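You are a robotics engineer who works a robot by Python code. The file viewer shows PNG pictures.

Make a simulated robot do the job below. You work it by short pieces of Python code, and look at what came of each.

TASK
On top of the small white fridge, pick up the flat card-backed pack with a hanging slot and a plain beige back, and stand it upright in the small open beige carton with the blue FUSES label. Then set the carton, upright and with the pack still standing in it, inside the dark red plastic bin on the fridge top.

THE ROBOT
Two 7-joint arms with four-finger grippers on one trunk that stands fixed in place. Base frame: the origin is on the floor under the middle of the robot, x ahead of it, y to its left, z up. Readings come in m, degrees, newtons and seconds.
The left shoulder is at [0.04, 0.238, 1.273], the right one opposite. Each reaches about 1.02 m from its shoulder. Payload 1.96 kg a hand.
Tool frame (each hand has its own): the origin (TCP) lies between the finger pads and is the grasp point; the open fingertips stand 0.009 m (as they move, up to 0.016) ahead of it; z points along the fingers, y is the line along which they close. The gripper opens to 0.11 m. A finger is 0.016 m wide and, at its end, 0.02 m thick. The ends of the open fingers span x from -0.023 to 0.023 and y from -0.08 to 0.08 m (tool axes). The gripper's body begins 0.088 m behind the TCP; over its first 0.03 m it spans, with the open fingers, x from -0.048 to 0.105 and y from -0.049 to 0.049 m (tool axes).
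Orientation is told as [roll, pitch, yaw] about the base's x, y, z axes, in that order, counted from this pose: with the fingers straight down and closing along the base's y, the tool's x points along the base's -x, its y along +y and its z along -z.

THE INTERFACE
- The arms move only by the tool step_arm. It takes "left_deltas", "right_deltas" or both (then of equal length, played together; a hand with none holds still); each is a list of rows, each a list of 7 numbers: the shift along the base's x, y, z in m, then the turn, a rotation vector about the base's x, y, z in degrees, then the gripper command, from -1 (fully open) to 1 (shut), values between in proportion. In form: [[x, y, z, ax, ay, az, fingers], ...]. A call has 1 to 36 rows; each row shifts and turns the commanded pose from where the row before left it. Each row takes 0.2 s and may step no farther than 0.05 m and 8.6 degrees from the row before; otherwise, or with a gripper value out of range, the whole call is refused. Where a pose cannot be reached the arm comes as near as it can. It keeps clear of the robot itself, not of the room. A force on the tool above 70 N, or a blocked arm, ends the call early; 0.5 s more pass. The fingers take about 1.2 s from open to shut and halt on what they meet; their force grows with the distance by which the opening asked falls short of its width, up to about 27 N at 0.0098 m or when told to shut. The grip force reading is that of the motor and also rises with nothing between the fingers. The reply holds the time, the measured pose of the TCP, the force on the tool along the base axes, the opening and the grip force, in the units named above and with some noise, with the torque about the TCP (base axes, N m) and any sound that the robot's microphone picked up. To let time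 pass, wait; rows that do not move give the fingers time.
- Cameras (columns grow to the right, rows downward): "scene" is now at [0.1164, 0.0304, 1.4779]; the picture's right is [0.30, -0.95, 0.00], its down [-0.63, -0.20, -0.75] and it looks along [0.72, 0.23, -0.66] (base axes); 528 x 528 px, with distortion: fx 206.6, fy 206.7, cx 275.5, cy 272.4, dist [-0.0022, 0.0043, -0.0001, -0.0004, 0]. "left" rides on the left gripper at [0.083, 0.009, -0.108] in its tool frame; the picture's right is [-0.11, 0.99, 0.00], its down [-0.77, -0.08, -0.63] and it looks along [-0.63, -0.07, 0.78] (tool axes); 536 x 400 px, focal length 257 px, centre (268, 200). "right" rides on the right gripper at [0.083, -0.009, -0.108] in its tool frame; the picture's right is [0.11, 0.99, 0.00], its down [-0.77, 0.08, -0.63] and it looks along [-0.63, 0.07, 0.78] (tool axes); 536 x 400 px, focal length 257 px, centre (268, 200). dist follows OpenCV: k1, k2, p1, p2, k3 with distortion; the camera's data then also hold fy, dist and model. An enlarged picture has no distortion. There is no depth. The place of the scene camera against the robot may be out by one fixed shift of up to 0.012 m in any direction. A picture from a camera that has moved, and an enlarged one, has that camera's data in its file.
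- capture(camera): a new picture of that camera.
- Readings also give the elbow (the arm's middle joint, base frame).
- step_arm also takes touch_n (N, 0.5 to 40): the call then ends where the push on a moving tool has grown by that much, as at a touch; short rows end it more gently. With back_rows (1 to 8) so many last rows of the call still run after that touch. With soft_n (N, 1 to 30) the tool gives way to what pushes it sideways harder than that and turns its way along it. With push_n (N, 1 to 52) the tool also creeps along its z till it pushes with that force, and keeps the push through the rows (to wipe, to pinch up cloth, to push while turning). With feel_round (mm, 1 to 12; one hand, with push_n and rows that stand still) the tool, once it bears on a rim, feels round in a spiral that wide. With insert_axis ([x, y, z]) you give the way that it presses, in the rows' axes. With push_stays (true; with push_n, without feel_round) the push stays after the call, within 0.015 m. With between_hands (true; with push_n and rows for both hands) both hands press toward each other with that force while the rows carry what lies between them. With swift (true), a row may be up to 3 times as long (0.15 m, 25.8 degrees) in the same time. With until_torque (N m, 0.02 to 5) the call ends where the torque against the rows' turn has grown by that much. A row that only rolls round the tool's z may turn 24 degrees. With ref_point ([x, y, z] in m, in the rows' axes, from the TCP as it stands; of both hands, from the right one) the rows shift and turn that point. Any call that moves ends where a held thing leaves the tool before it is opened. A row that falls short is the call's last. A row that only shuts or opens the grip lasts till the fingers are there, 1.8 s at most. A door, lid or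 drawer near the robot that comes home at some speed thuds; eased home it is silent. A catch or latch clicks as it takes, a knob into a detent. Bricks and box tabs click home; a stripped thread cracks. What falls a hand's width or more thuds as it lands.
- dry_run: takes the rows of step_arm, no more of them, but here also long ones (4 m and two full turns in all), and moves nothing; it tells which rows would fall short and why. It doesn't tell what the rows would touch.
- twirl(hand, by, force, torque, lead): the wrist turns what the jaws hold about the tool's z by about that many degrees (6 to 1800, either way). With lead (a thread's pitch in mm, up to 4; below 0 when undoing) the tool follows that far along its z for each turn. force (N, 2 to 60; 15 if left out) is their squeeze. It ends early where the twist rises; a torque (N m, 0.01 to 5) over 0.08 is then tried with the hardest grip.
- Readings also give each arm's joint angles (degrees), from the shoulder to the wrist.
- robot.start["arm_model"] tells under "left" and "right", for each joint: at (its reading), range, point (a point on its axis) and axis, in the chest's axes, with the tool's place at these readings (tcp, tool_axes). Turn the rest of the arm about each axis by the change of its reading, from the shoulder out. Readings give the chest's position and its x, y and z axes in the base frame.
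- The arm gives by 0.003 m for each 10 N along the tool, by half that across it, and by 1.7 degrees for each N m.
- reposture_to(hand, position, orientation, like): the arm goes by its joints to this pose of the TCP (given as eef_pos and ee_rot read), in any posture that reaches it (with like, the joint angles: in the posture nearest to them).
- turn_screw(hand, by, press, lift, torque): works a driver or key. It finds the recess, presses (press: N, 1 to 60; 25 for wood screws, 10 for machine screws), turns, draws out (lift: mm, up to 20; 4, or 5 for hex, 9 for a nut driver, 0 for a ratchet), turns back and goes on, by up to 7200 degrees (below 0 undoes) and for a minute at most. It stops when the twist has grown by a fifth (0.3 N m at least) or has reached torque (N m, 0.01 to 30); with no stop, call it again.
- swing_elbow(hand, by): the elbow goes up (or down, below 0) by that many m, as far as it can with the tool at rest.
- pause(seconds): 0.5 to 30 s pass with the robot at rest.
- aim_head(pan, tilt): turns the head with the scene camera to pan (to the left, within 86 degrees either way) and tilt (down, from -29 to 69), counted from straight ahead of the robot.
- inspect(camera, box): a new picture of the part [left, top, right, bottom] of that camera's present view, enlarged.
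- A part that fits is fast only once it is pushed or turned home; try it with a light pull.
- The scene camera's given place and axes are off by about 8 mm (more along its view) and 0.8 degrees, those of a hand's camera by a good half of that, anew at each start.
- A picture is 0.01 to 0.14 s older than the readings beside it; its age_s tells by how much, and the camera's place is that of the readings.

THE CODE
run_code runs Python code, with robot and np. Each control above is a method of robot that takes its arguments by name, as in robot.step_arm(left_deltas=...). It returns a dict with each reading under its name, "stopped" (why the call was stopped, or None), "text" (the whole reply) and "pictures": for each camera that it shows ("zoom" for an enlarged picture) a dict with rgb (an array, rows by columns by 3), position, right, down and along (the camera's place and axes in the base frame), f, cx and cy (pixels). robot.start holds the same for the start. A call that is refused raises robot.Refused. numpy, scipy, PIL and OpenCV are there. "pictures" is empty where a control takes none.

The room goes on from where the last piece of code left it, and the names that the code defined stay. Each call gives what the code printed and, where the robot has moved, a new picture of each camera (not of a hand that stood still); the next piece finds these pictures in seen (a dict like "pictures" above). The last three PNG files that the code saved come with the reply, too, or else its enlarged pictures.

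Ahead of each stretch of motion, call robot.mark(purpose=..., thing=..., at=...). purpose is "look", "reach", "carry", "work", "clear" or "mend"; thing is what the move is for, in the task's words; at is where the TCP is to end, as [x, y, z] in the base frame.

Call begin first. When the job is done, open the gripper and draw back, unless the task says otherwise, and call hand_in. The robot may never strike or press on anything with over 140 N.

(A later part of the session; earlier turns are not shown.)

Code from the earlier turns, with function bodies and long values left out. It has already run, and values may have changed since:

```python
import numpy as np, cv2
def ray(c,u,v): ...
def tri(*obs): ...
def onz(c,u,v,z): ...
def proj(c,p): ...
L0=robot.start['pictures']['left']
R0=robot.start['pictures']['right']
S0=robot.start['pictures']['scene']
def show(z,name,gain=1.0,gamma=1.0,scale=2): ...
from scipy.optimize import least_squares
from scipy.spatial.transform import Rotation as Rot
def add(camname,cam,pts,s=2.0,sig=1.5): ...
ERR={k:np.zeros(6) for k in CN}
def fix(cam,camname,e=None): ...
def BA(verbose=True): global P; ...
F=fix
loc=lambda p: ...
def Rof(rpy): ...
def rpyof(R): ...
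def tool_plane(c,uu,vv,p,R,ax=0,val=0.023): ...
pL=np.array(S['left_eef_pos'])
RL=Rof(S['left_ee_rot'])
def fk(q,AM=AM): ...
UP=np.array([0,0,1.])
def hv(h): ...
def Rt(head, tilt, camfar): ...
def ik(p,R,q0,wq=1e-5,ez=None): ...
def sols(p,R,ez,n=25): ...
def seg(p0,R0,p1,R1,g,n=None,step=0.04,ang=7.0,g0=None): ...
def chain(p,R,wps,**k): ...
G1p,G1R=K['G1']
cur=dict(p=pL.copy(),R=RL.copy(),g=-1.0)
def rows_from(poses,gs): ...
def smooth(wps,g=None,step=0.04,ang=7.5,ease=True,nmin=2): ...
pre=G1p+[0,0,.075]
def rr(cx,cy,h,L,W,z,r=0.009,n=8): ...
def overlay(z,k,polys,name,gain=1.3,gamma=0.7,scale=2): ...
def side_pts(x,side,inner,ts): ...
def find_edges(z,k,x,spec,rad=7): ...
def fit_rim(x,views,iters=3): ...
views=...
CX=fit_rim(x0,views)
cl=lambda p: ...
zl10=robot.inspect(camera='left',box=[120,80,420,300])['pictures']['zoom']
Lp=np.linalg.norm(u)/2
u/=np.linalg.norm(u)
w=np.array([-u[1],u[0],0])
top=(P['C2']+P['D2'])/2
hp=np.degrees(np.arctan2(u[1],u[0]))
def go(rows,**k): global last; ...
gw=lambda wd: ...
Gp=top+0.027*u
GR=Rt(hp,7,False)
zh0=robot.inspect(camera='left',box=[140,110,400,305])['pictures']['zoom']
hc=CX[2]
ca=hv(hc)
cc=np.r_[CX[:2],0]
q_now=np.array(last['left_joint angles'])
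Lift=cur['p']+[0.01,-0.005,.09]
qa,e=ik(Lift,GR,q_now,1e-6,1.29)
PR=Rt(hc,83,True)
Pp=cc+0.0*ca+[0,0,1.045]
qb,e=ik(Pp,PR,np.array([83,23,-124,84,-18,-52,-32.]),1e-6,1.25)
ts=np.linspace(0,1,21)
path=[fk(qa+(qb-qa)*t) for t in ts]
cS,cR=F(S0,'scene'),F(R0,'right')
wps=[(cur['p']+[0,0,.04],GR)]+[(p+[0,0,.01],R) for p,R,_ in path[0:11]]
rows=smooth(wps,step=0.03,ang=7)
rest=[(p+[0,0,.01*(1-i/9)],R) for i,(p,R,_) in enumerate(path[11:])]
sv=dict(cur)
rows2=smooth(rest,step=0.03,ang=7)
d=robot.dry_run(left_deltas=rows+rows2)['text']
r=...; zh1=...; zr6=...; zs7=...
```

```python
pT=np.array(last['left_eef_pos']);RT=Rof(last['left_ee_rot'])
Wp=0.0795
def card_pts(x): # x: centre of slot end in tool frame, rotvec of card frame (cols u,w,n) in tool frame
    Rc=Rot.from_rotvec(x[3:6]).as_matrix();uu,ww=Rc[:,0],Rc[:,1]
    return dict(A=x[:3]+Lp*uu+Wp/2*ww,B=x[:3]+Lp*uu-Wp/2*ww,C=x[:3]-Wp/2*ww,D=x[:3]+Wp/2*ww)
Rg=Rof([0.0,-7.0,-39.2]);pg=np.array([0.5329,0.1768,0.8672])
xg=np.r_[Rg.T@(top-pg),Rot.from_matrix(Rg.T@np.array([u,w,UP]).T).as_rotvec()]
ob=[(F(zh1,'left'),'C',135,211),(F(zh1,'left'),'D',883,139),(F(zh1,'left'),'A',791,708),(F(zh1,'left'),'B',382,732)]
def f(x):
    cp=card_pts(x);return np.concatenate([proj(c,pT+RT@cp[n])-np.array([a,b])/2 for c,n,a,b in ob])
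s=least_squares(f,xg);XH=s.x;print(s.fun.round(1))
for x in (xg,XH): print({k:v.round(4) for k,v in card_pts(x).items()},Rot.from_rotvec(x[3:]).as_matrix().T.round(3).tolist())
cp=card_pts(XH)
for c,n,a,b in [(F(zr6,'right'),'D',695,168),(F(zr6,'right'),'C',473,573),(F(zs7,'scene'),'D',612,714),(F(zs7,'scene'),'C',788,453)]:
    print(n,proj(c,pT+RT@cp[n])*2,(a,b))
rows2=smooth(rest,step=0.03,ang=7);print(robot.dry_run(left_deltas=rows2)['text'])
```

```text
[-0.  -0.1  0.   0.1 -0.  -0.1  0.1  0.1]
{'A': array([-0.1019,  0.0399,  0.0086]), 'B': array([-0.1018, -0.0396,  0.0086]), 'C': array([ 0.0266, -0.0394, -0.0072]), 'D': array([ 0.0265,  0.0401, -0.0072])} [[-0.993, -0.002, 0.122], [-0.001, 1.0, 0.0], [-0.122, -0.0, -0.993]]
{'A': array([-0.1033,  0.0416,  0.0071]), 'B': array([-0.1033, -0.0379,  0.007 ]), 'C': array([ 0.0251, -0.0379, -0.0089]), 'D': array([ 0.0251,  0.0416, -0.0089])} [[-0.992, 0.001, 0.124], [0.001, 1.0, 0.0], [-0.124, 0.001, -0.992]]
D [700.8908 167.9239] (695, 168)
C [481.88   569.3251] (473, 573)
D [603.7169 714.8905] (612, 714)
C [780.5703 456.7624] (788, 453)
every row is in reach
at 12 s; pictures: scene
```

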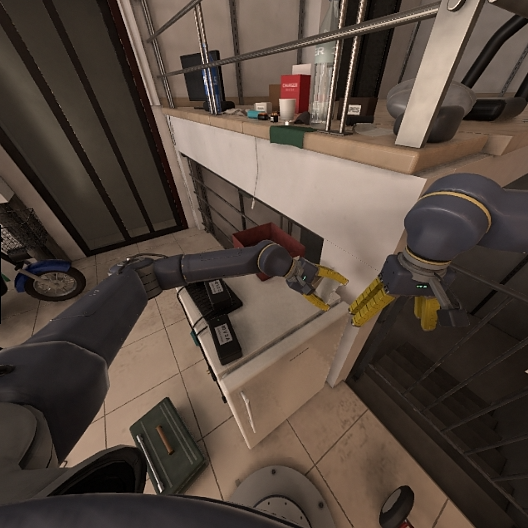

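```python
PRE=cc+0.022*ca+[0,0,1.03]
dl=PRE-path[-1][0]
rest=[(p+np.array([0,0,.01])*(1-i/9)+dl*(i/9)**2,R) for i,(p,R,_) in enumerate(path[11:])]
rest[-1]=(PRE,PR)
rows2=smooth(rest,step=0.03,ang=7);d=robot.dry_run(left_deltas=rows2)['text'];print(d,len(rows2))
robot.mark(purpose='carry',thing='flat card-backed pack',at=[float(x) for x in (cc+0.035*ca+[0,0,.952])])
if d.startswith('every'):
    r=go(rows2)
    zh2=robot.inspect(camera='left',box=[130,170,410,380])['pictures']['zoom'];show(zh2,'a.png',1.3,0.7)
    zr7=robot.inspect(camera='right',box=[235,235,395,355])['pictures']['zoom'];show(zr7,'b.png',1.3,0.7)
    zs8=robot.inspect(camera='scene',box=[268,218,356,306])['pictures']['zoom'];show(zs8,'c.png',1.3,0.7)
```

```text
every row is in reach 17
stopped None cmd [0.8038 0.0608 1.03  ] [  0.      83.     155.1761]
time_s: 16.9
left_eef_pos: [0.8041, 0.0608, 1.0288]
left_ee_rot: [-1.7, 83.2, 153.4]
left_force: [0.0, 0.3, -0.9]
left_torque: [0.01, 0.03, 0.03]
left_width: 0.0807
left_finger_force: 18.0
left_joint angles: [74.8, 30.4, -99.5, 90.5, -12.4, -45.1, -60.0]
left_elbow: [0.4209, 0.4352, 1.1665]
left joints allow a turn about the tool's z of: [160.0, -280.0]
at 17 s; pictures: scene, left, a.png, b.png, c.png
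```

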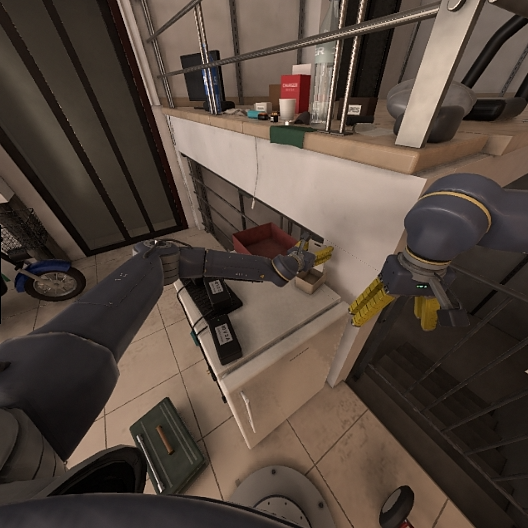

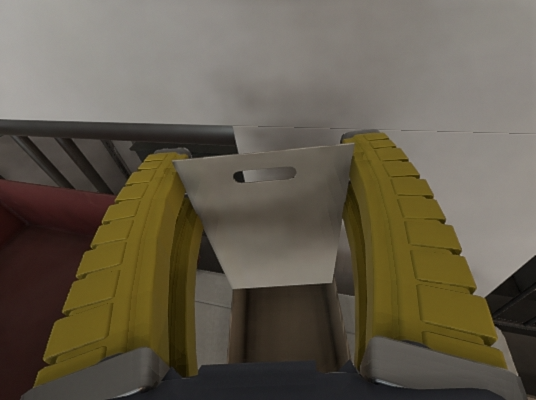

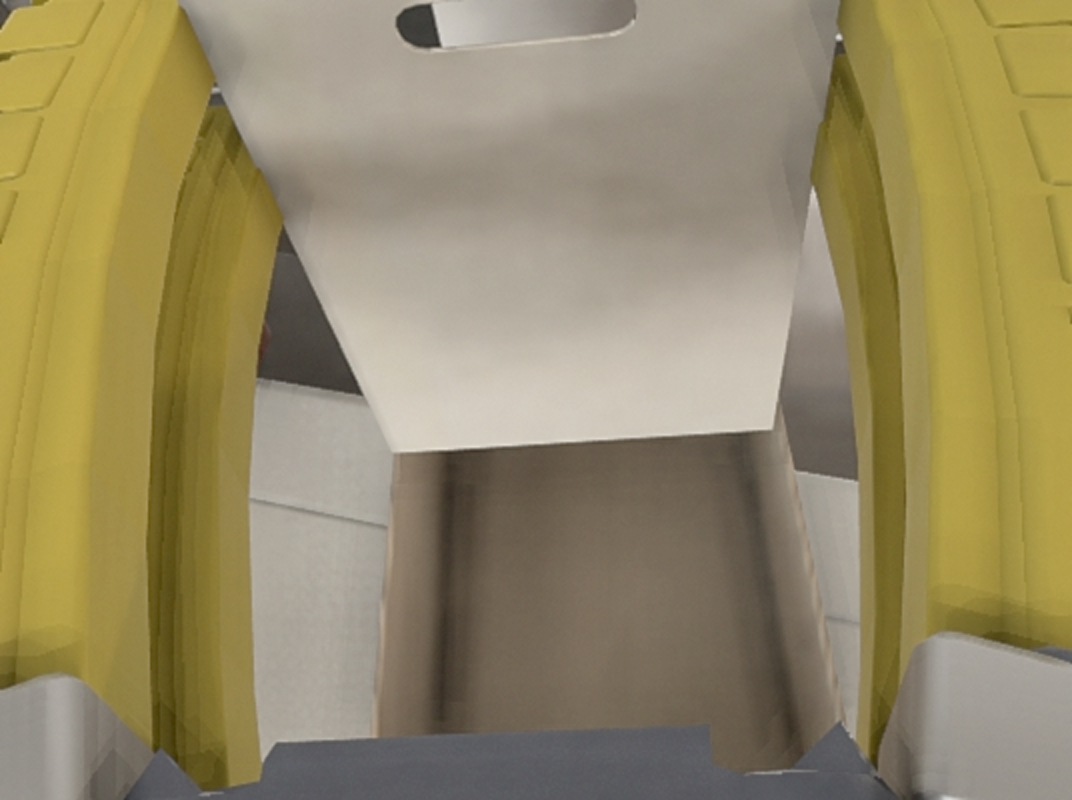

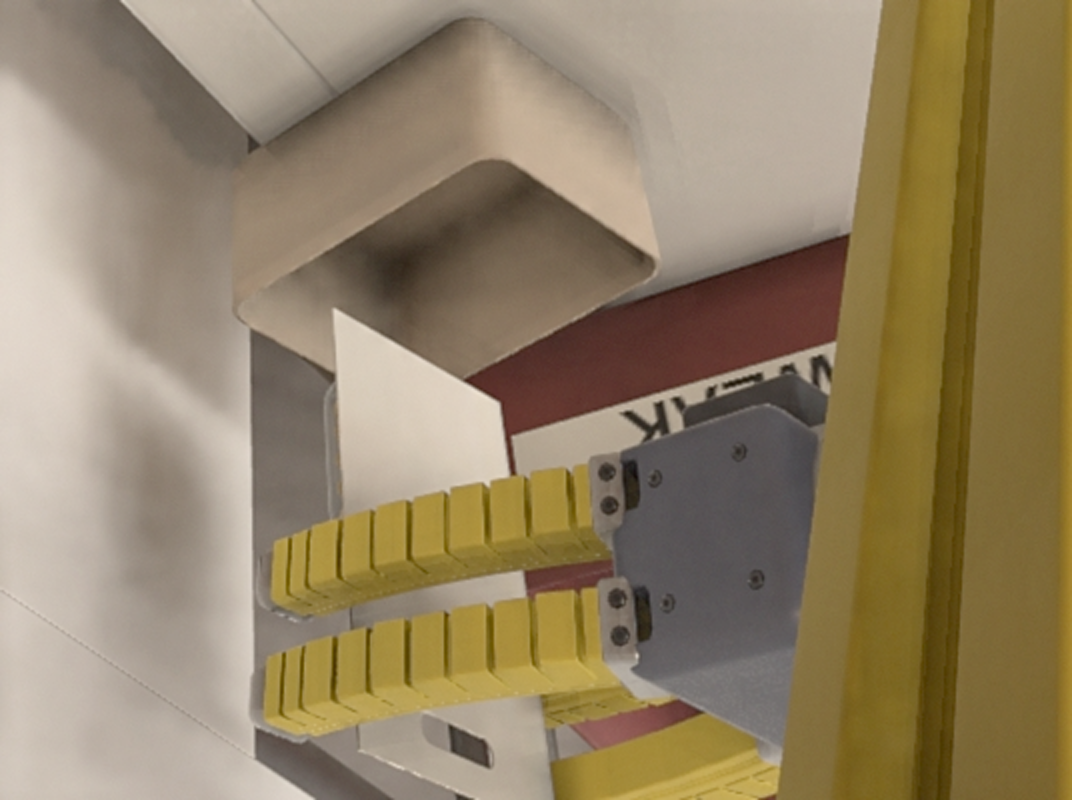

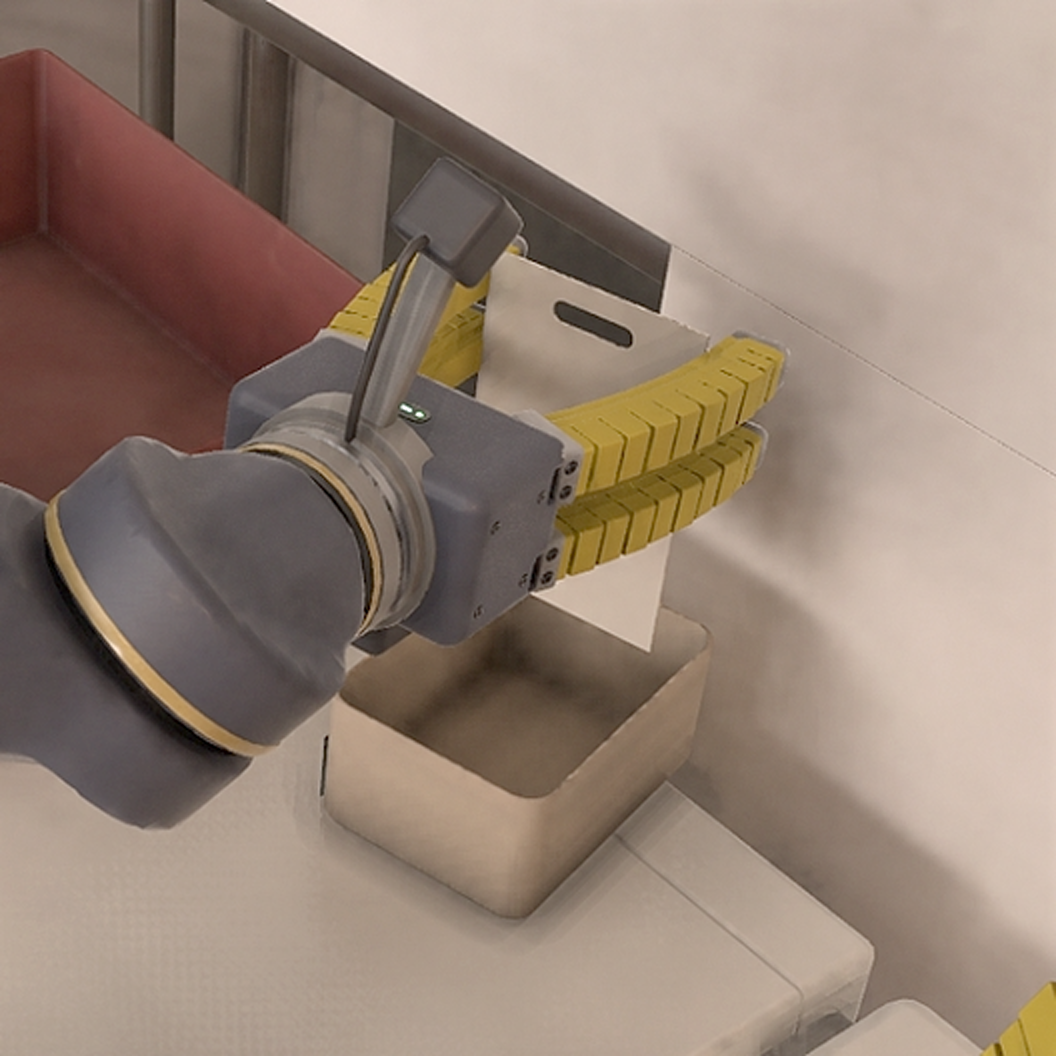

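```python
pT=np.array(last['left_eef_pos']);RT=Rof(last['left_ee_rot'])
add('left',zh2,dict(A3=(773,429),B3=(394,452)))
add('right',zr7,dict(A3=(332,309),B3=(500,402),D3=(358,751)))
add('scene',zs8,dict(A3=(650,652),D3=(709,335),slot3=(593,323)))
add('left',zh2,dict(slot3=(516,16)),sig=3)
add('right',zr7,dict(slot3=(457,741)),sig=3)
add('left',zh1,dict(D4=(883,139),C4=(135,211)));add('right',zr6,dict(D4=(695,168),C4=(473,573)));add('scene',zs7,dict(D4=(612,714),C4=(788,453)))
BA(False);print(ERR)
CX=fit_rim(CX,views+[(zh2,'left',[('left',1),('right',1)])][:0])
hc=CX[2];ca=hv(hc);cb=hv(hc+90);cc=np.r_[CX[:2],0]
for n in ['A3','B3','D3','slot3']:print(n,cl(P[n]))
cp=card_pts(XH)
for n in 'ABCD':print(n,cl(pT+RT@cp[n]))
print('tcp',cl(pT), 'axes',[cl(cc+RT[:,i]).round(4) for i in range(3)])
for a,b in [(394,470),(385,590),(376,700),(781,420),(812,560),(838,700)]: print('rim',cl(onz(F(zh2,'left'),a/2,b/2,CX[5])))
Rc=RT@Rot.from_rotvec(XH[3:]).as_matrix();pb=(P['A3']+P['B3'])/2
for dep in (0.018,0.022):
  for a,b in [(333,383),(323,397),(329,510)]:
    print(dep,tool_plane(F(zr7,'right'),a/2,b/2,pb,Rc,2,-dep))
# blister thickness from the edge-on view
pT4=np.array([0.5924,-0.0126,1.0146]);RT4=Rof([-54.9,21.5,26.5]);Rc4=RT4@Rot.from_rotvec(XH[3:]).as_matrix();pt4=(P['C4']+P['D4'])/2
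for uu in (0.03,0.05,0.11):
  print(uu,[tool_plane(F(zr6,'right'),a/2,b/2,pt4,Rc4,0,uu) for a,b in [(487,315),(440,405),(385,510),(600,310),(515,298)]])
zr8=robot.inspect(camera='right',box=[262,270,328,320])['pictures']['zoom'];show(zr8,'b.png',1.5,0.7)
overlay(zh2,'left',[(rr(*CX[:6]),(0,255,0))],'a.png')
```

```text
{'scene': array([-0.0035,  0.0035, -0.0083,  0.6831,  1.016 ,  1.1038]), 'left': array([ 0.0005,  0.0014,  0.0024, -0.4224, -0.1128, -0.1556]), 'right': array([-0.0043, -0.0056, -0.0018, -0.0408, -0.1781, -0.1891])}
[  0.7859   0.0674 -25.0595   0.1198   0.0897   0.9076   0.0017] 0.6725692910722721
A3 [ 0.0154 -0.0382  0.9249]
B3 [0.015  0.042  0.9246]
D3 [ 0.0145 -0.0387  1.0552]
slot3 [0.0151 0.0017 1.0422]
A [ 0.0142 -0.0396  0.9253]
B [0.014  0.0399 0.9255]
C [0.0133 0.0395 1.0549]
D [ 0.0135 -0.04    1.0547]
tcp [0.0193 0.0017 1.0288] axes [array([ 0.1184, -0.0032,  0.993 ]), array([ 0.0026, -1.    , -0.0035]), array([ 0.993 ,  0.003 , -0.1184])]
rim [0.0187 0.0459 0.9076]
rim [-0.0073  0.0456  0.9076]
rim [-0.0277  0.0454  0.9076]
rim [ 0.0254 -0.0429  0.9076]
rim [-0.0054 -0.0435  0.9076]
rim [-0.0307 -0.0431  0.9076]
0.018 [-0.0109  0.0224 -0.018 ]
0.018 [-0.0179  0.0274 -0.018 ]
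0.018 [-0.0549  0.0272 -0.018 ]
0.022 [-0.0073  0.018  -0.022 ]
0.022 [-0.0144  0.0231 -0.022 ]
0.022 [-0.0518  0.0229 -0.022 ]
0.03 [array([ 0.03  ,  0.0069, -0.0196]), array([ 0.03  , -0.0121, -0.0189]), array([ 0.03  , -0.0334, -0.0181]), array([ 0.03  ,  0.0186, -0.0024]), array([ 0.03  ,  0.0124, -0.0167])]
0.05 [array([ 0.05  ,  0.0127, -0.0205]), array([ 0.05  , -0.0073, -0.0198]), array([ 0.05  , -0.0298, -0.0189]), array([ 0.05  ,  0.0251, -0.0023]), array([ 0.05  ,  0.0186, -0.0175])]
0.11 [array([ 0.11  ,  0.0302, -0.0233]), array([ 0.11  ,  0.0069, -0.0224]), array([ 0.11  , -0.0192, -0.0215]), array([ 0.11  ,  0.0445, -0.0022]), array([ 0.11  ,  0.0369, -0.0198])]
at 17 s; pictures: b.png, a.png
```

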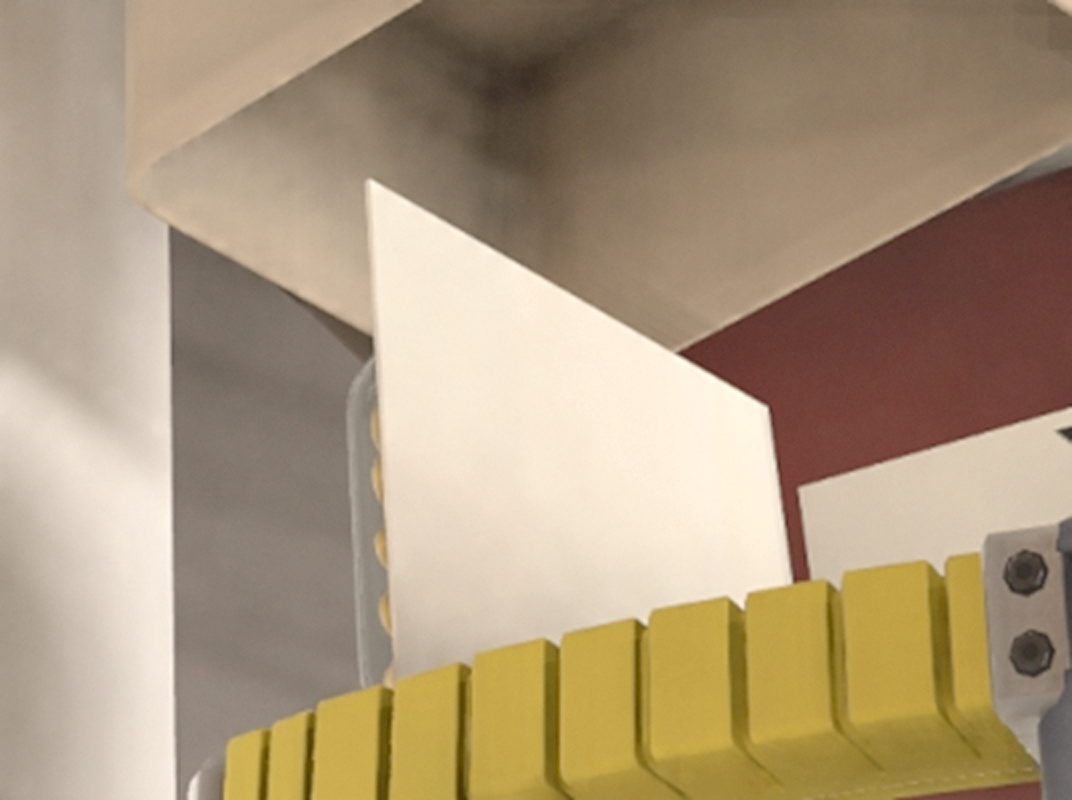

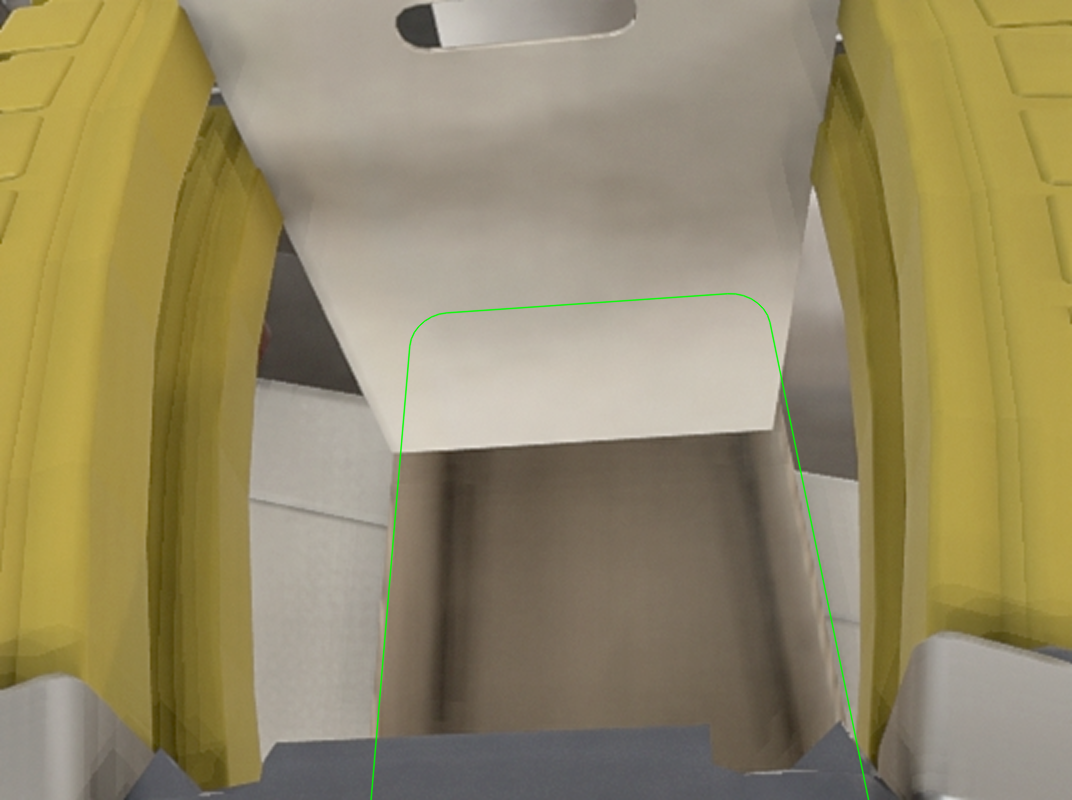

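```python
ob_=RT.T@(pb-pT);print(ob_)
def tcp_for(xl,zb,tilt,yl=0.0012):
    R=Rt(hc,tilt,True);return cc+xl*ca+yl*cb+[0,0,zb]-R@ob_,R
print(cur['p']-pT)
fin=tcp_for(0.0315,0.8495,81)
robot.mark(purpose='carry',thing='flat card-backed pack',at=[float(x) for x in fin[0]])
rows=smooth([tcp_for(0.027,0.915,82),tcp_for(0.029,0.89,82),tcp_for(0.031,0.857,81)],step=0.006)
print(len(rows),robot.dry_run(left_deltas=rows)['text'])
r=go(rows,touch_n=3)
zh3=robot.inspect(camera='left',box=[130,170,410,380])['pictures']['zoom'];show(zh3,'a.png',1.3,0.7)
zr9=robot.inspect(camera='right',box=[245,225,365,315])['pictures']['zoom'];show(zr9,'b.png',1.3,0.7)
zs9=robot.inspect(camera='scene',box=[268,228,356,316])['pictures']['zoom'];show(zs9,'c.png',1.3,0.7)
```

```text
[-0.1038  0.0002  0.0082]
[-0.0003 -0.      0.0012]
15 every row is in reach
stopped None cmd [0.8219 0.0521 0.9608] [  0.      81.     154.9405]
time_s: 20.6
left_eef_pos: [0.8211, 0.0515, 0.9611]
left_ee_rot: [-0.9, 81.2, 154.2]
left_force: [0.2, 0.4, -0.9]
left_torque: [0.03, 0.0, -0.05]
left_width: 0.0807
left_finger_force: 17.6
left_joint angles: [69.0, 26.0, -98.3, 80.2, -20.4, -39.8, -57.2]
left_elbow: [0.4243, 0.4052, 1.1195]
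left joints allow a turn about the tool's z of: [160.0, -290.0]
at 21 s; pictures: scene, left, a.png, b.png, c.png
```

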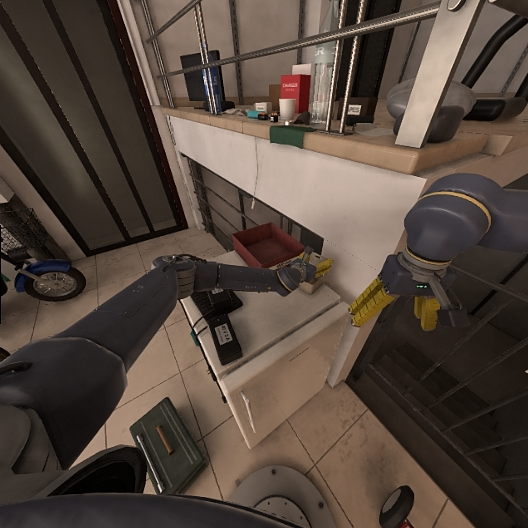

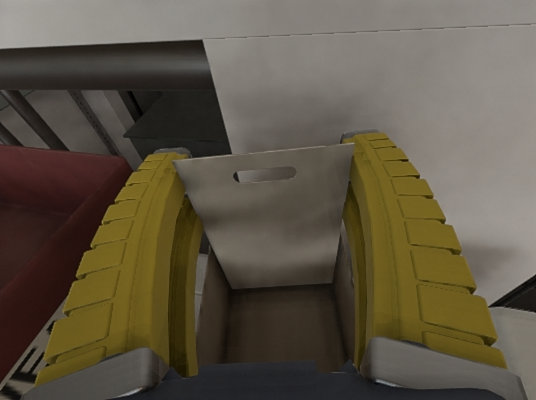

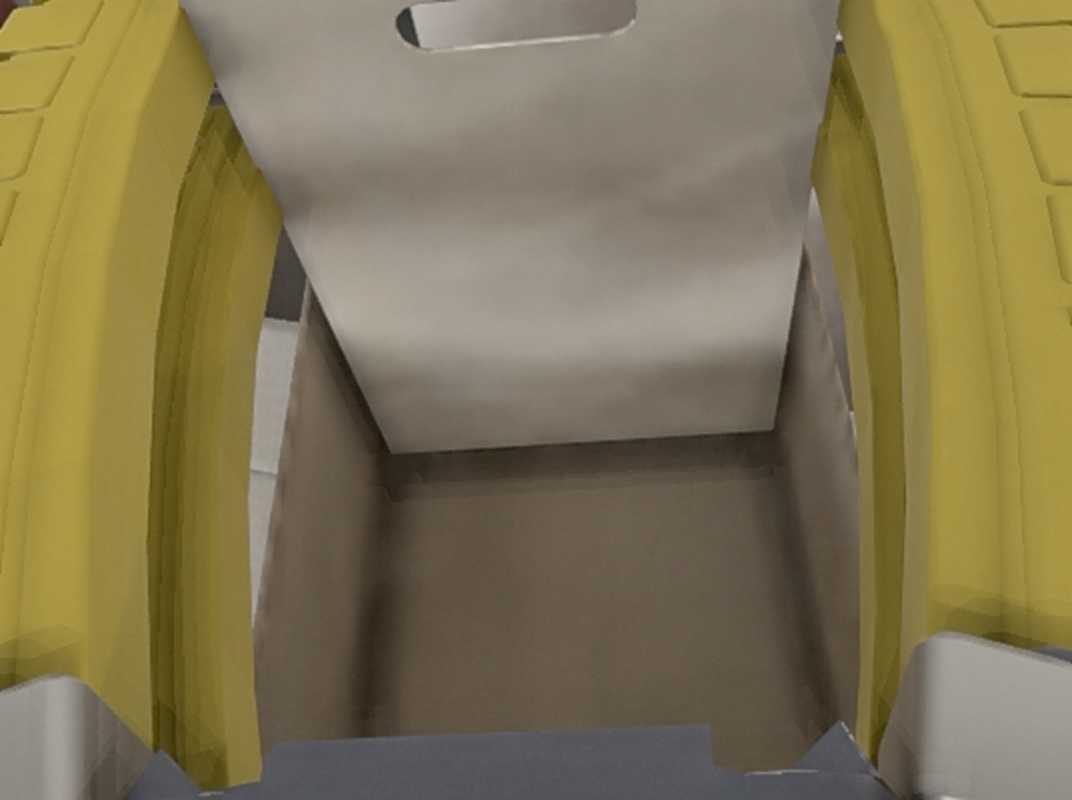

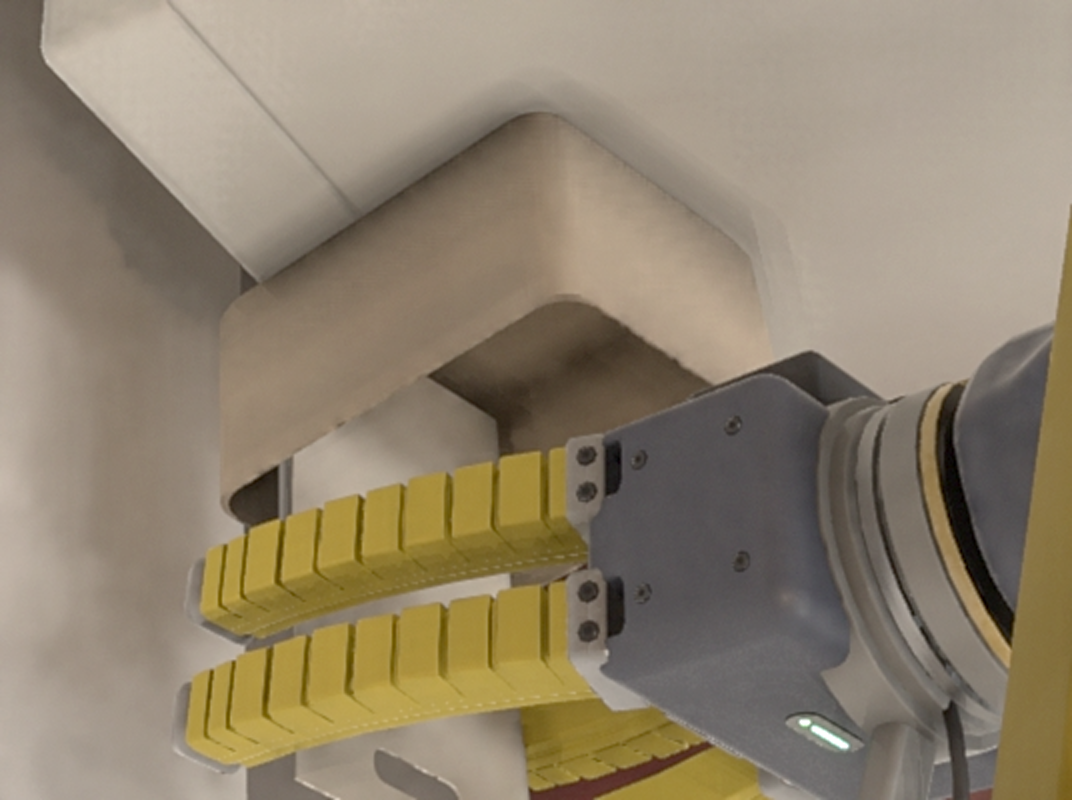

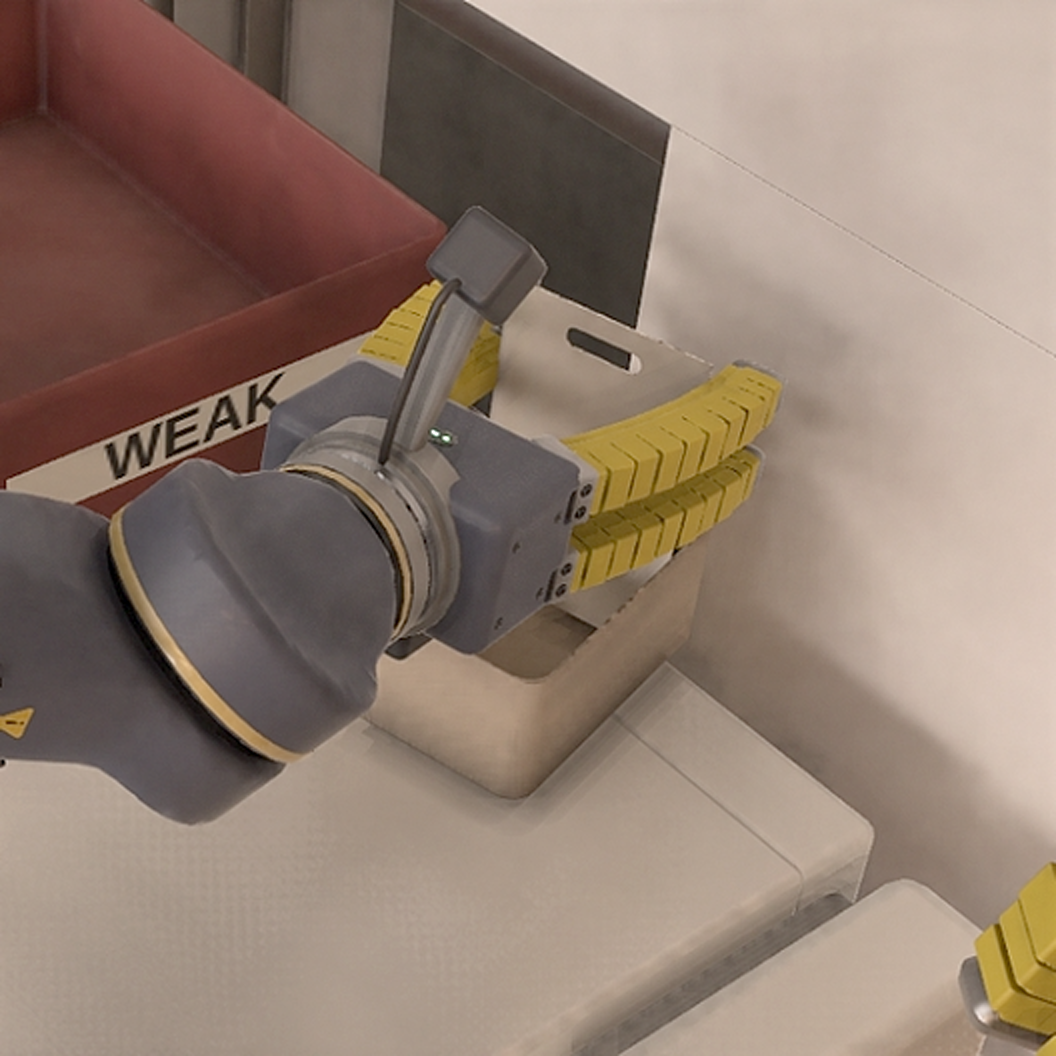

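```python
g=cur['g']
rows=[[float(0.0001*ca[0]),float(0.0001*ca[1]),-0.0015,0,0,0,g]]*3+[[0,0,-0.0008,0,0,0,g]]*9
r=go(rows,touch_n=2)
zh4=robot.inspect(camera='left',box=[130,170,410,380])['pictures']['zoom'];show(zh4,'a.png',1.3,0.7)
zr10=robot.inspect(camera='right',box=[245,225,365,315])['pictures']['zoom'];show(zr10,'b.png',1.3,0.7)
```

```text
stopped stopped in row 5 (left hand): the force on the tool changed by as much as was asked; the commanded pose now lies on the row's line, as far along as the tool got cmd [0.8222 0.051  0.9556] [ -1.3  81.3 153.7]
time_s: 22.0
left_eef_pos: [0.8222, 0.051, 0.9556]
left_ee_rot: [-1.3, 81.3, 153.7]
left_force: [-0.7, -0.4, 0.0]
left_torque: [-0.02, -0.04, -0.02]
left_width: 0.0807
left_finger_force: 17.5
left_joint angles: [68.5, 25.8, -98.1, 79.6, -21.3, -39.4, -56.9]
left_elbow: [0.4204, 0.4041, 1.1177]
left joints allow a turn about the tool's z of: [160.0, -290.0]
stopped in row 5 (left hand): the force on the tool changed by as much as was asked; the commanded pose now lies on the row's line, as far along as the tool got
at 22 s; pictures: scene, left, a.png, b.png
```

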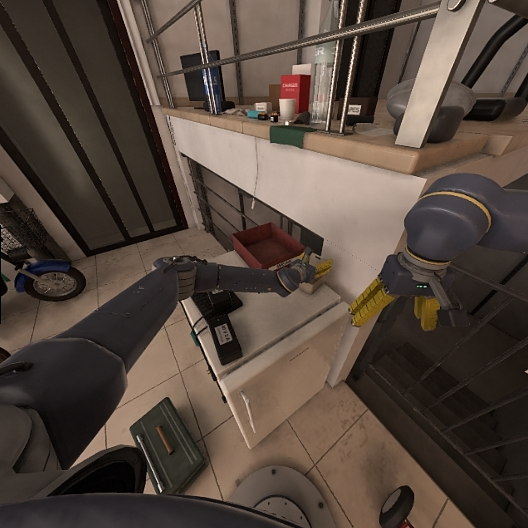

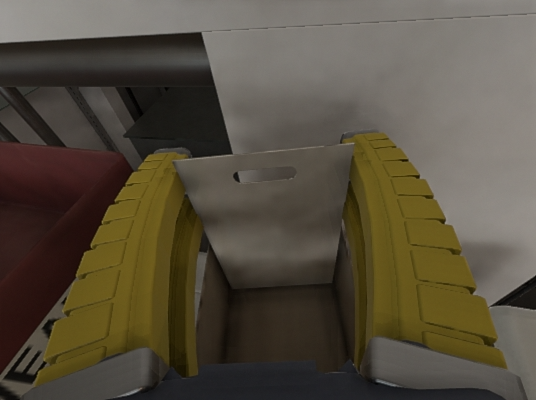

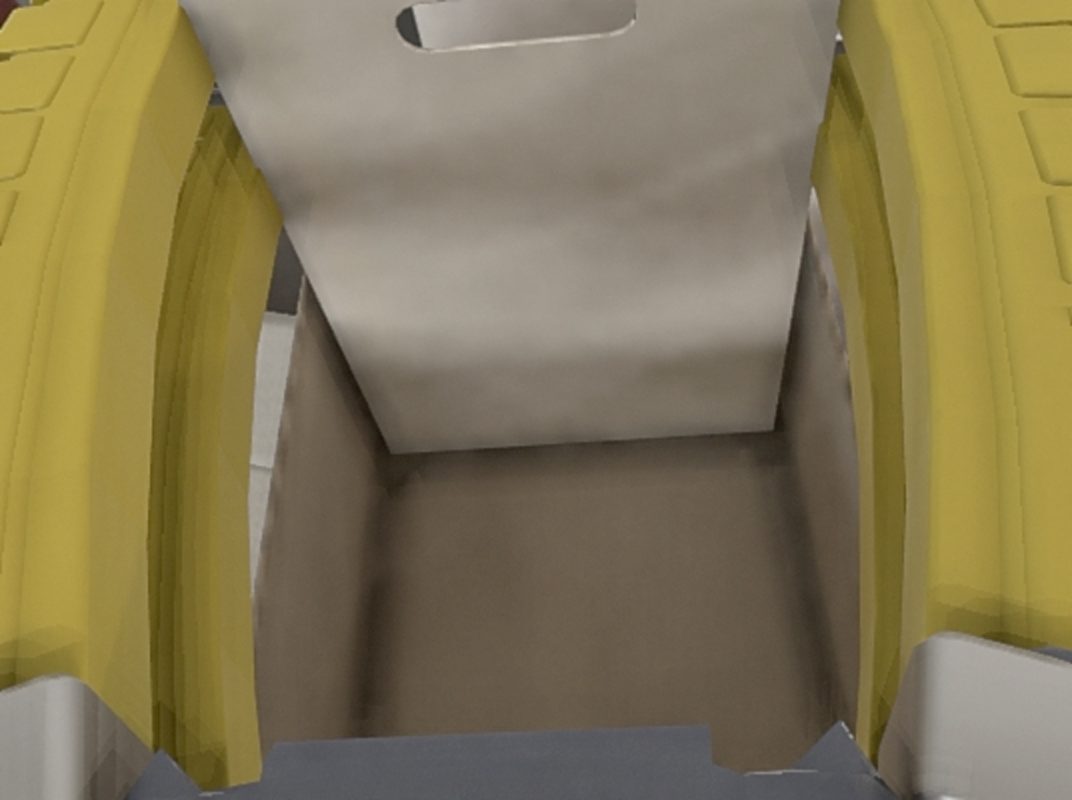

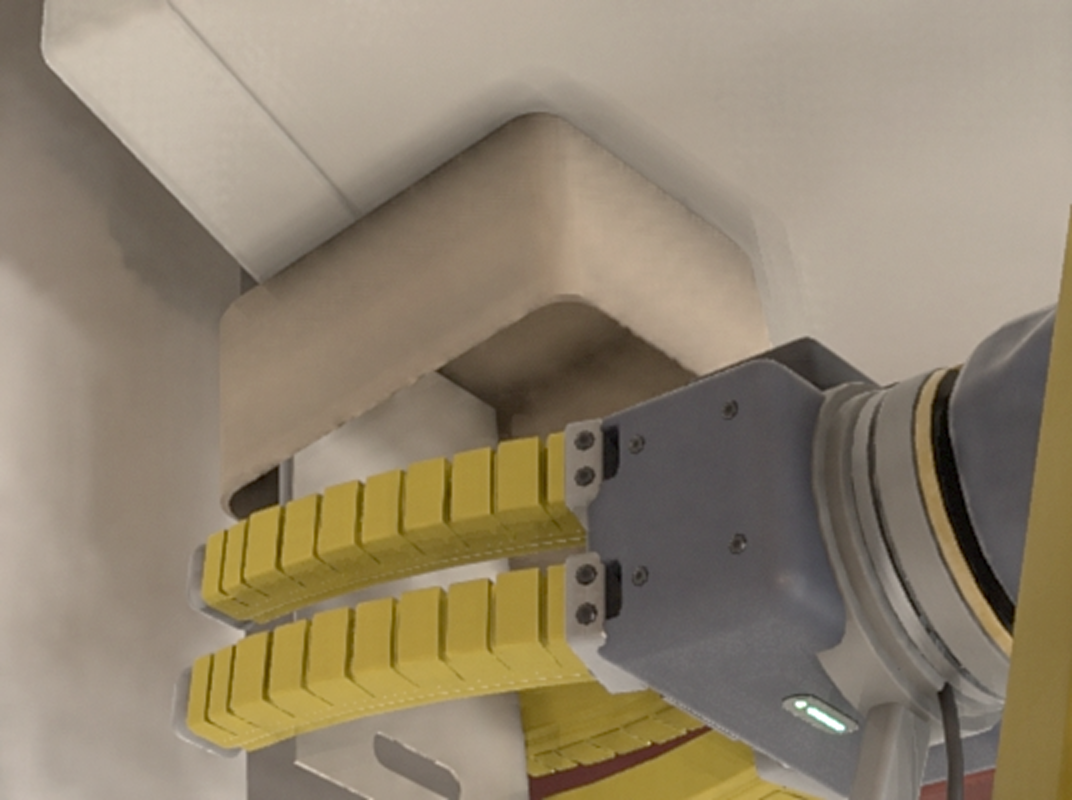

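```python
bN=P['bNL'].copy();bu=(P['bR']-P['bNL']+P['bF']-P['bFL']);bu[2]=0;bu/=np.linalg.norm(bu);bw=np.array([-bu[1],bu[0],0])
print(bN,bu,np.linalg.norm(P['bR']-P['bNL']),np.linalg.norm(P['bFL']-P['bNL']))
cur['R']=Rt(hc,81,True)
TB=27
def cpose(x,z,t,y=0.001): return (cc+x*ca+y*cb+[0,0,z],Rt(hc,t,True))
G2=cpose(0.008,0.892,TB)
Bc=bN+0.108*bu+0.11*bw;Bc[2]=0;hb=5;BR=Rt(hb,TB,True);Bp=Bc+0.008*hv(hb)+[0,0,0.896];print(Bp)
app=[cpose(0.012,0.962,76),cpose(-0.003,0.96,55),cpose(-0.008,0.945,35),cpose(-0.008,0.93,TB)]
rows=smooth(app,g=-1,step=0.015,ang=6)
tail=chain(app[-1][0],app[-1][1],[(*G2,-1),(G2[0]+[-.015,.01,.125],G2[1],-1),(Bp+[0,0,.125],BR,-1),(Bp,BR,-1)],step=1,ang=200)
print(len(rows),robot.dry_run(left_deltas=rows+tail)['text'])
robot.mark(purpose='clear',thing='flat card-backed pack',at=[float(x) for x in app[0][0]])
r=go([[0,0,0,0,0,0,float(gw(x))] for x in (0.078,0.084,0.092,0.102,0.11)])
zh5=robot.inspect(camera='left',box=[110,110,430,350])['pictures']['zoom'];show(zh5,'a.png',1.3,0.7)
zr11=robot.inspect(camera='right',box=[245,235,378,335])['pictures']['zoom'];show(zr11,'b.png',1.3,0.7)
```

```text
[0.7393 0.2765 0.9487] [ 0.755  -0.6557  0.    ] 0.23370909998441153 0.28946118516312264
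[0.9009 0.2894 0.896 ]
13 every row is in reach
stopped None cmd [0.8222 0.051  0.9556] [  0.      81.     154.9405]
time_s: 23.8
left_eef_pos: [0.8222, 0.0511, 0.9556]
left_ee_rot: [-0.3, 81.1, 154.7]
left_force: [0.4, -0.3, -0.7]
left_mean force: [0.05, 0.05, 0.27]
left_torque: [0.04, 0.01, 0.02]
left_width: 0.1096
left_finger_force: 0.1
left_joint angles: [68.6, 25.8, -98.1, 79.7, -21.0, -39.4, -57.0]
left_elbow: [0.4204, 0.4041, 1.1177]
left joints allow a turn about the tool's z of: [160.0, -290.0]
at 24 s; pictures: scene, left, a.png, b.png
```

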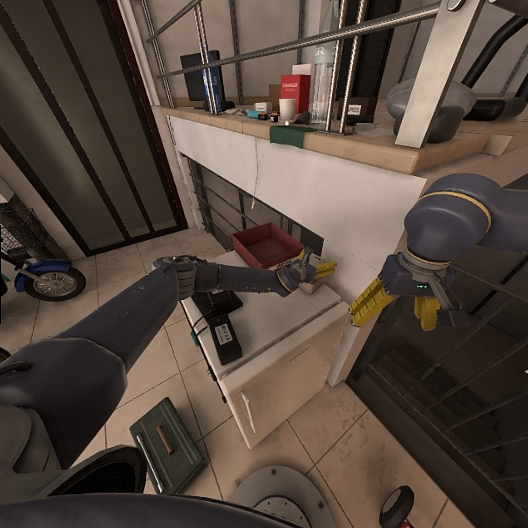

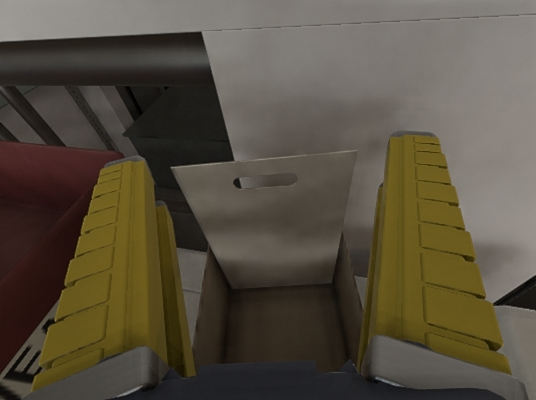

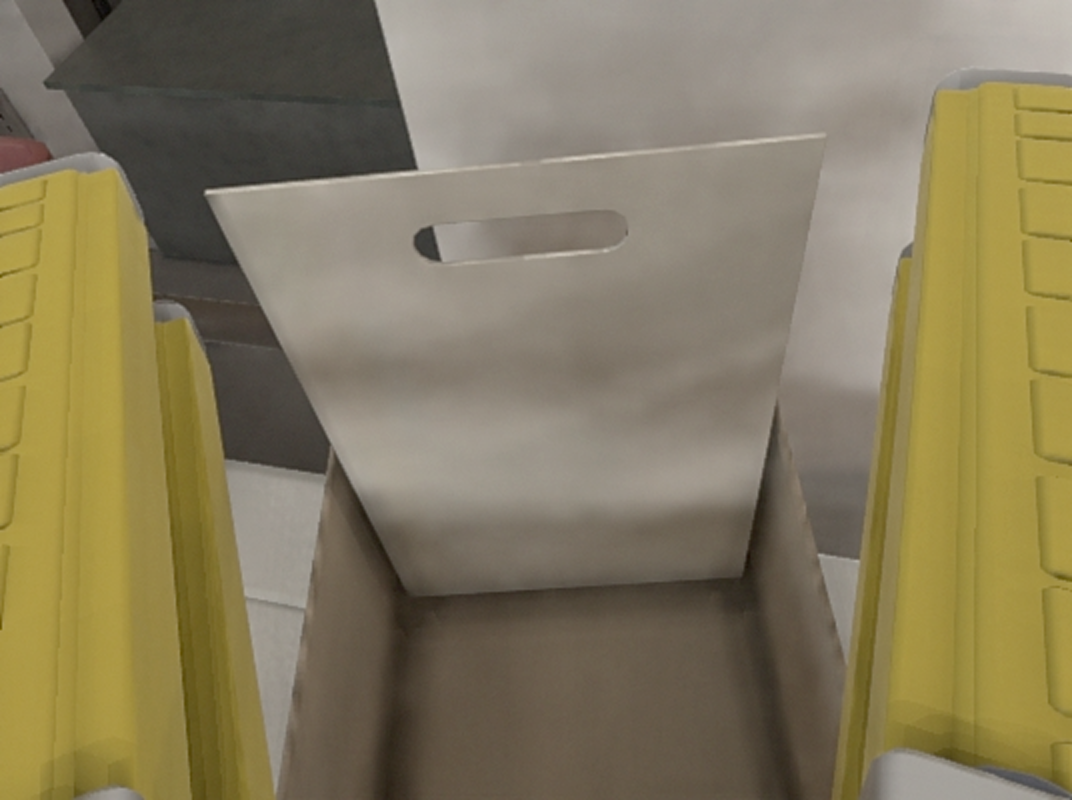

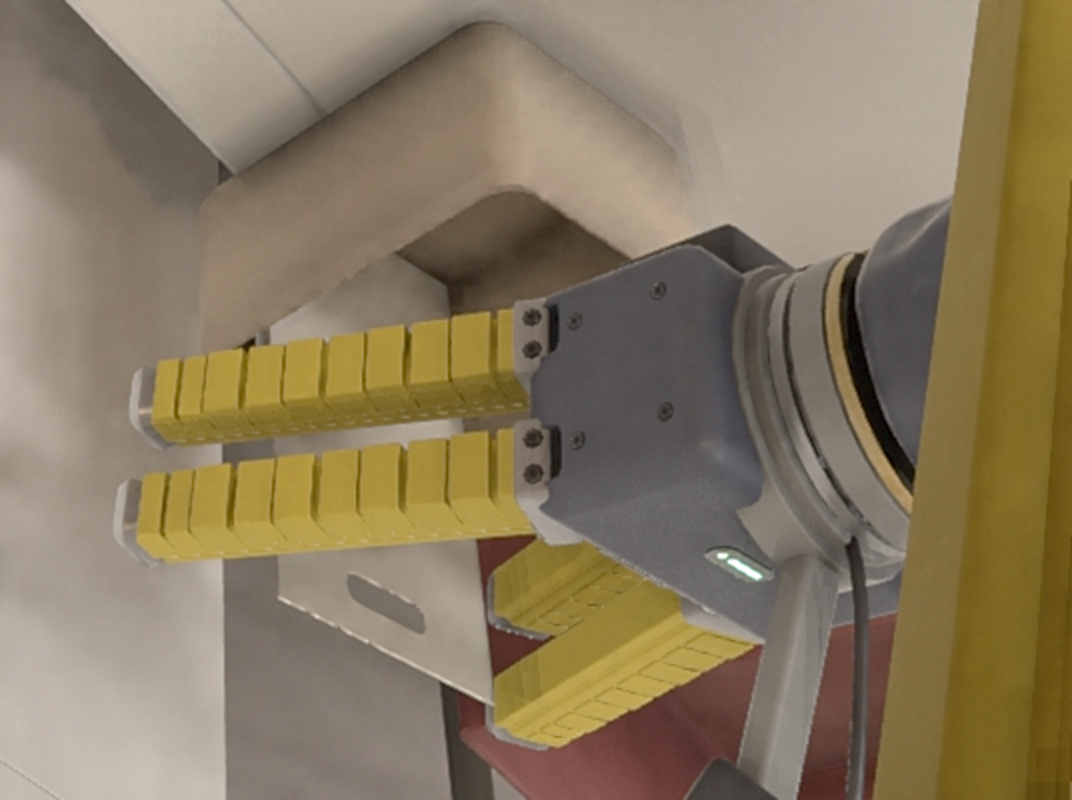

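```python
def pack_pose(ob,x0):
    def f(x):
        cp=card_pts(x);return np.concatenate([proj(c,cp[n])-np.array([a,b])/2 for c,n,a,b in ob])
    s=least_squares(f,x0);Rc=Rot.from_rotvec(s.x[3:]).as_matrix()
    print('res',s.fun.round(1),'tilt',np.degrees(np.arccos(-Rc[2,0])),'up',-Rc[:,0]);return s.x
Lp,Wp=0.130,0.080
pT=np.array(last['left_eef_pos']);RT=Rof(last['left_ee_rot'])
x0=np.r_[pT+RT@XH[:3],Rot.from_matrix(RT@Rot.from_rotvec(XH[3:]).as_matrix()).as_rotvec()]
XP=pack_pose([(F(zh5,'left'),'C',205,192),(F(zh5,'left'),'D',826,135),(F(zh5,'left'),'A',743,576),(F(zh5,'left'),'B',409,596),(F(zr11,'right'),'D',278,599)],x0)
print({k:cl(v) for k,v in card_pts(XP).items()})
zh6=robot.inspect(camera='left',box=[110,110,430,350])['pictures']['zoom']
print(np.abs(zh6['rgb'].astype(float)-zh5['rgb']).mean())
overlay(zh6,'left',[(np.array([card_pts(XP)[n] for n in 'ABCD']),(0,255,0))],'a.png')
```

```text
res [ 0.2 -0.1 -0.  -0.8 -0.5 -0.1  0.5  0.2  1.1 -1.1] tilt 0.3419609947977817 up [ 0.0034 -0.0049  1.    ]
{'A': array([ 0.0317, -0.0384,  0.8507]), 'B': array([0.031 , 0.0416, 0.8509]), 'C': array([0.0317, 0.0412, 0.9809]), 'D': array([ 0.0323, -0.0388,  0.9807])}
2.136896766169154
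at 24 s; pictures: a.png
```

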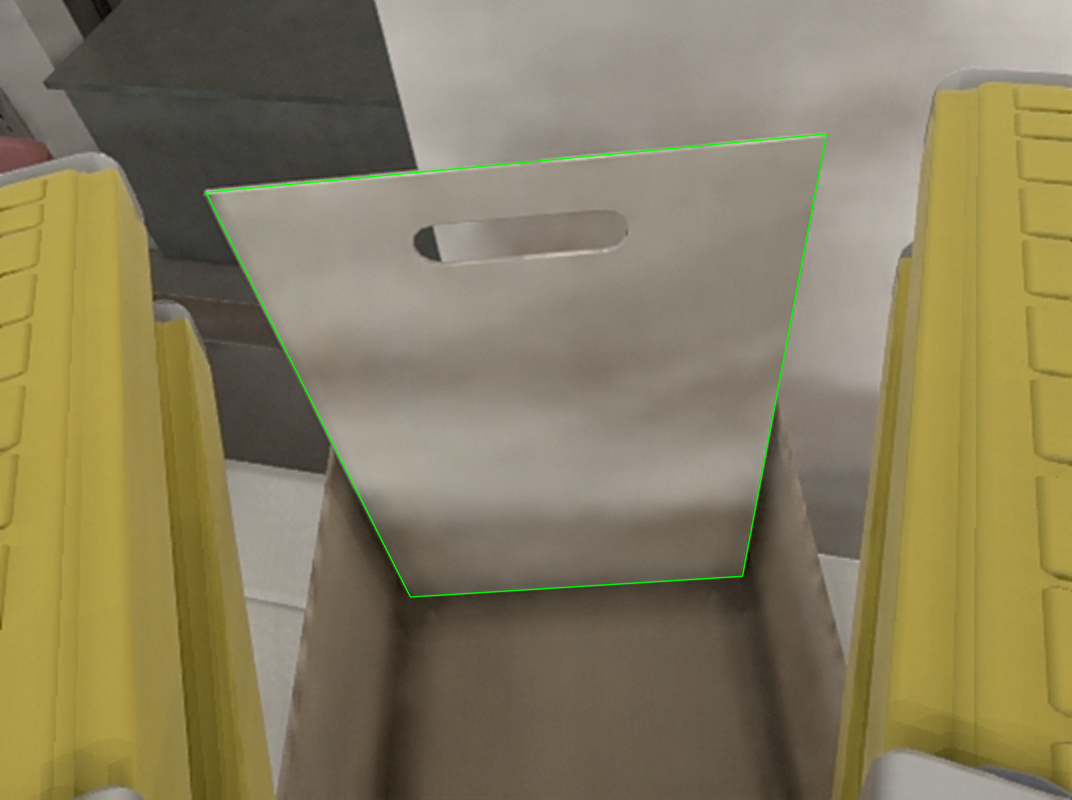

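```python
c=F(zh5,'left')
for n,(a,b),xv in [('L near far-edge',(151,250),0.007),('L near far-edge',(190,790),0.007),('L far far-edge',(212,375),-0.023),('L far far-edge',(268,790),-0.023),
   ('R near far-edge',(916,220),0.007),('R near far-edge',(868,770),0.007),('R far far-edge',(895,290),-0.023),('R far far-edge',(836,790),-0.023),('L tip',(107,155),0.023),('R tip',(950,72),0.023)]:
    print(n,tool_plane(c,a/2,b/2,pT,RT,0,xv))
c=F(L0,'left')
for n,(a,b),xv in [('L near far-edge',(304,355),0.007),('L near far-edge',(333,725),0.007),('L far far-edge',(343,440),-0.023),('L far far-edge',(388,750),-0.023)]:
    print(n,tool_plane(c,a/2,b/2,pL,RL,0,xv))
```

```text
L near far-edge [ 0.007  -0.0592  0.0006]
L near far-edge [ 0.007  -0.0275 -0.0788]
L far far-edge [-0.023  -0.0607  0.0034]
L far far-edge [-0.023  -0.0329 -0.0673]
R near far-edge [ 0.007   0.0542 -0.0083]
R near far-edge [ 0.007   0.0268 -0.0794]
R far far-edge [-0.023   0.0627  0.0122]
R far far-edge [-0.023   0.0305 -0.0696]
L tip [ 0.023  -0.0601  0.0025]
R tip [0.023  0.0599 0.0033]
L near far-edge [ 0.007  -0.0638  0.0146]
L near far-edge [ 0.007  -0.0257 -0.0788]
L far far-edge [-0.023  -0.0621  0.0112]
L far far-edge [-0.023  -0.0283 -0.0729]
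at 24 s; pictures: none, as the robot has not moved
```

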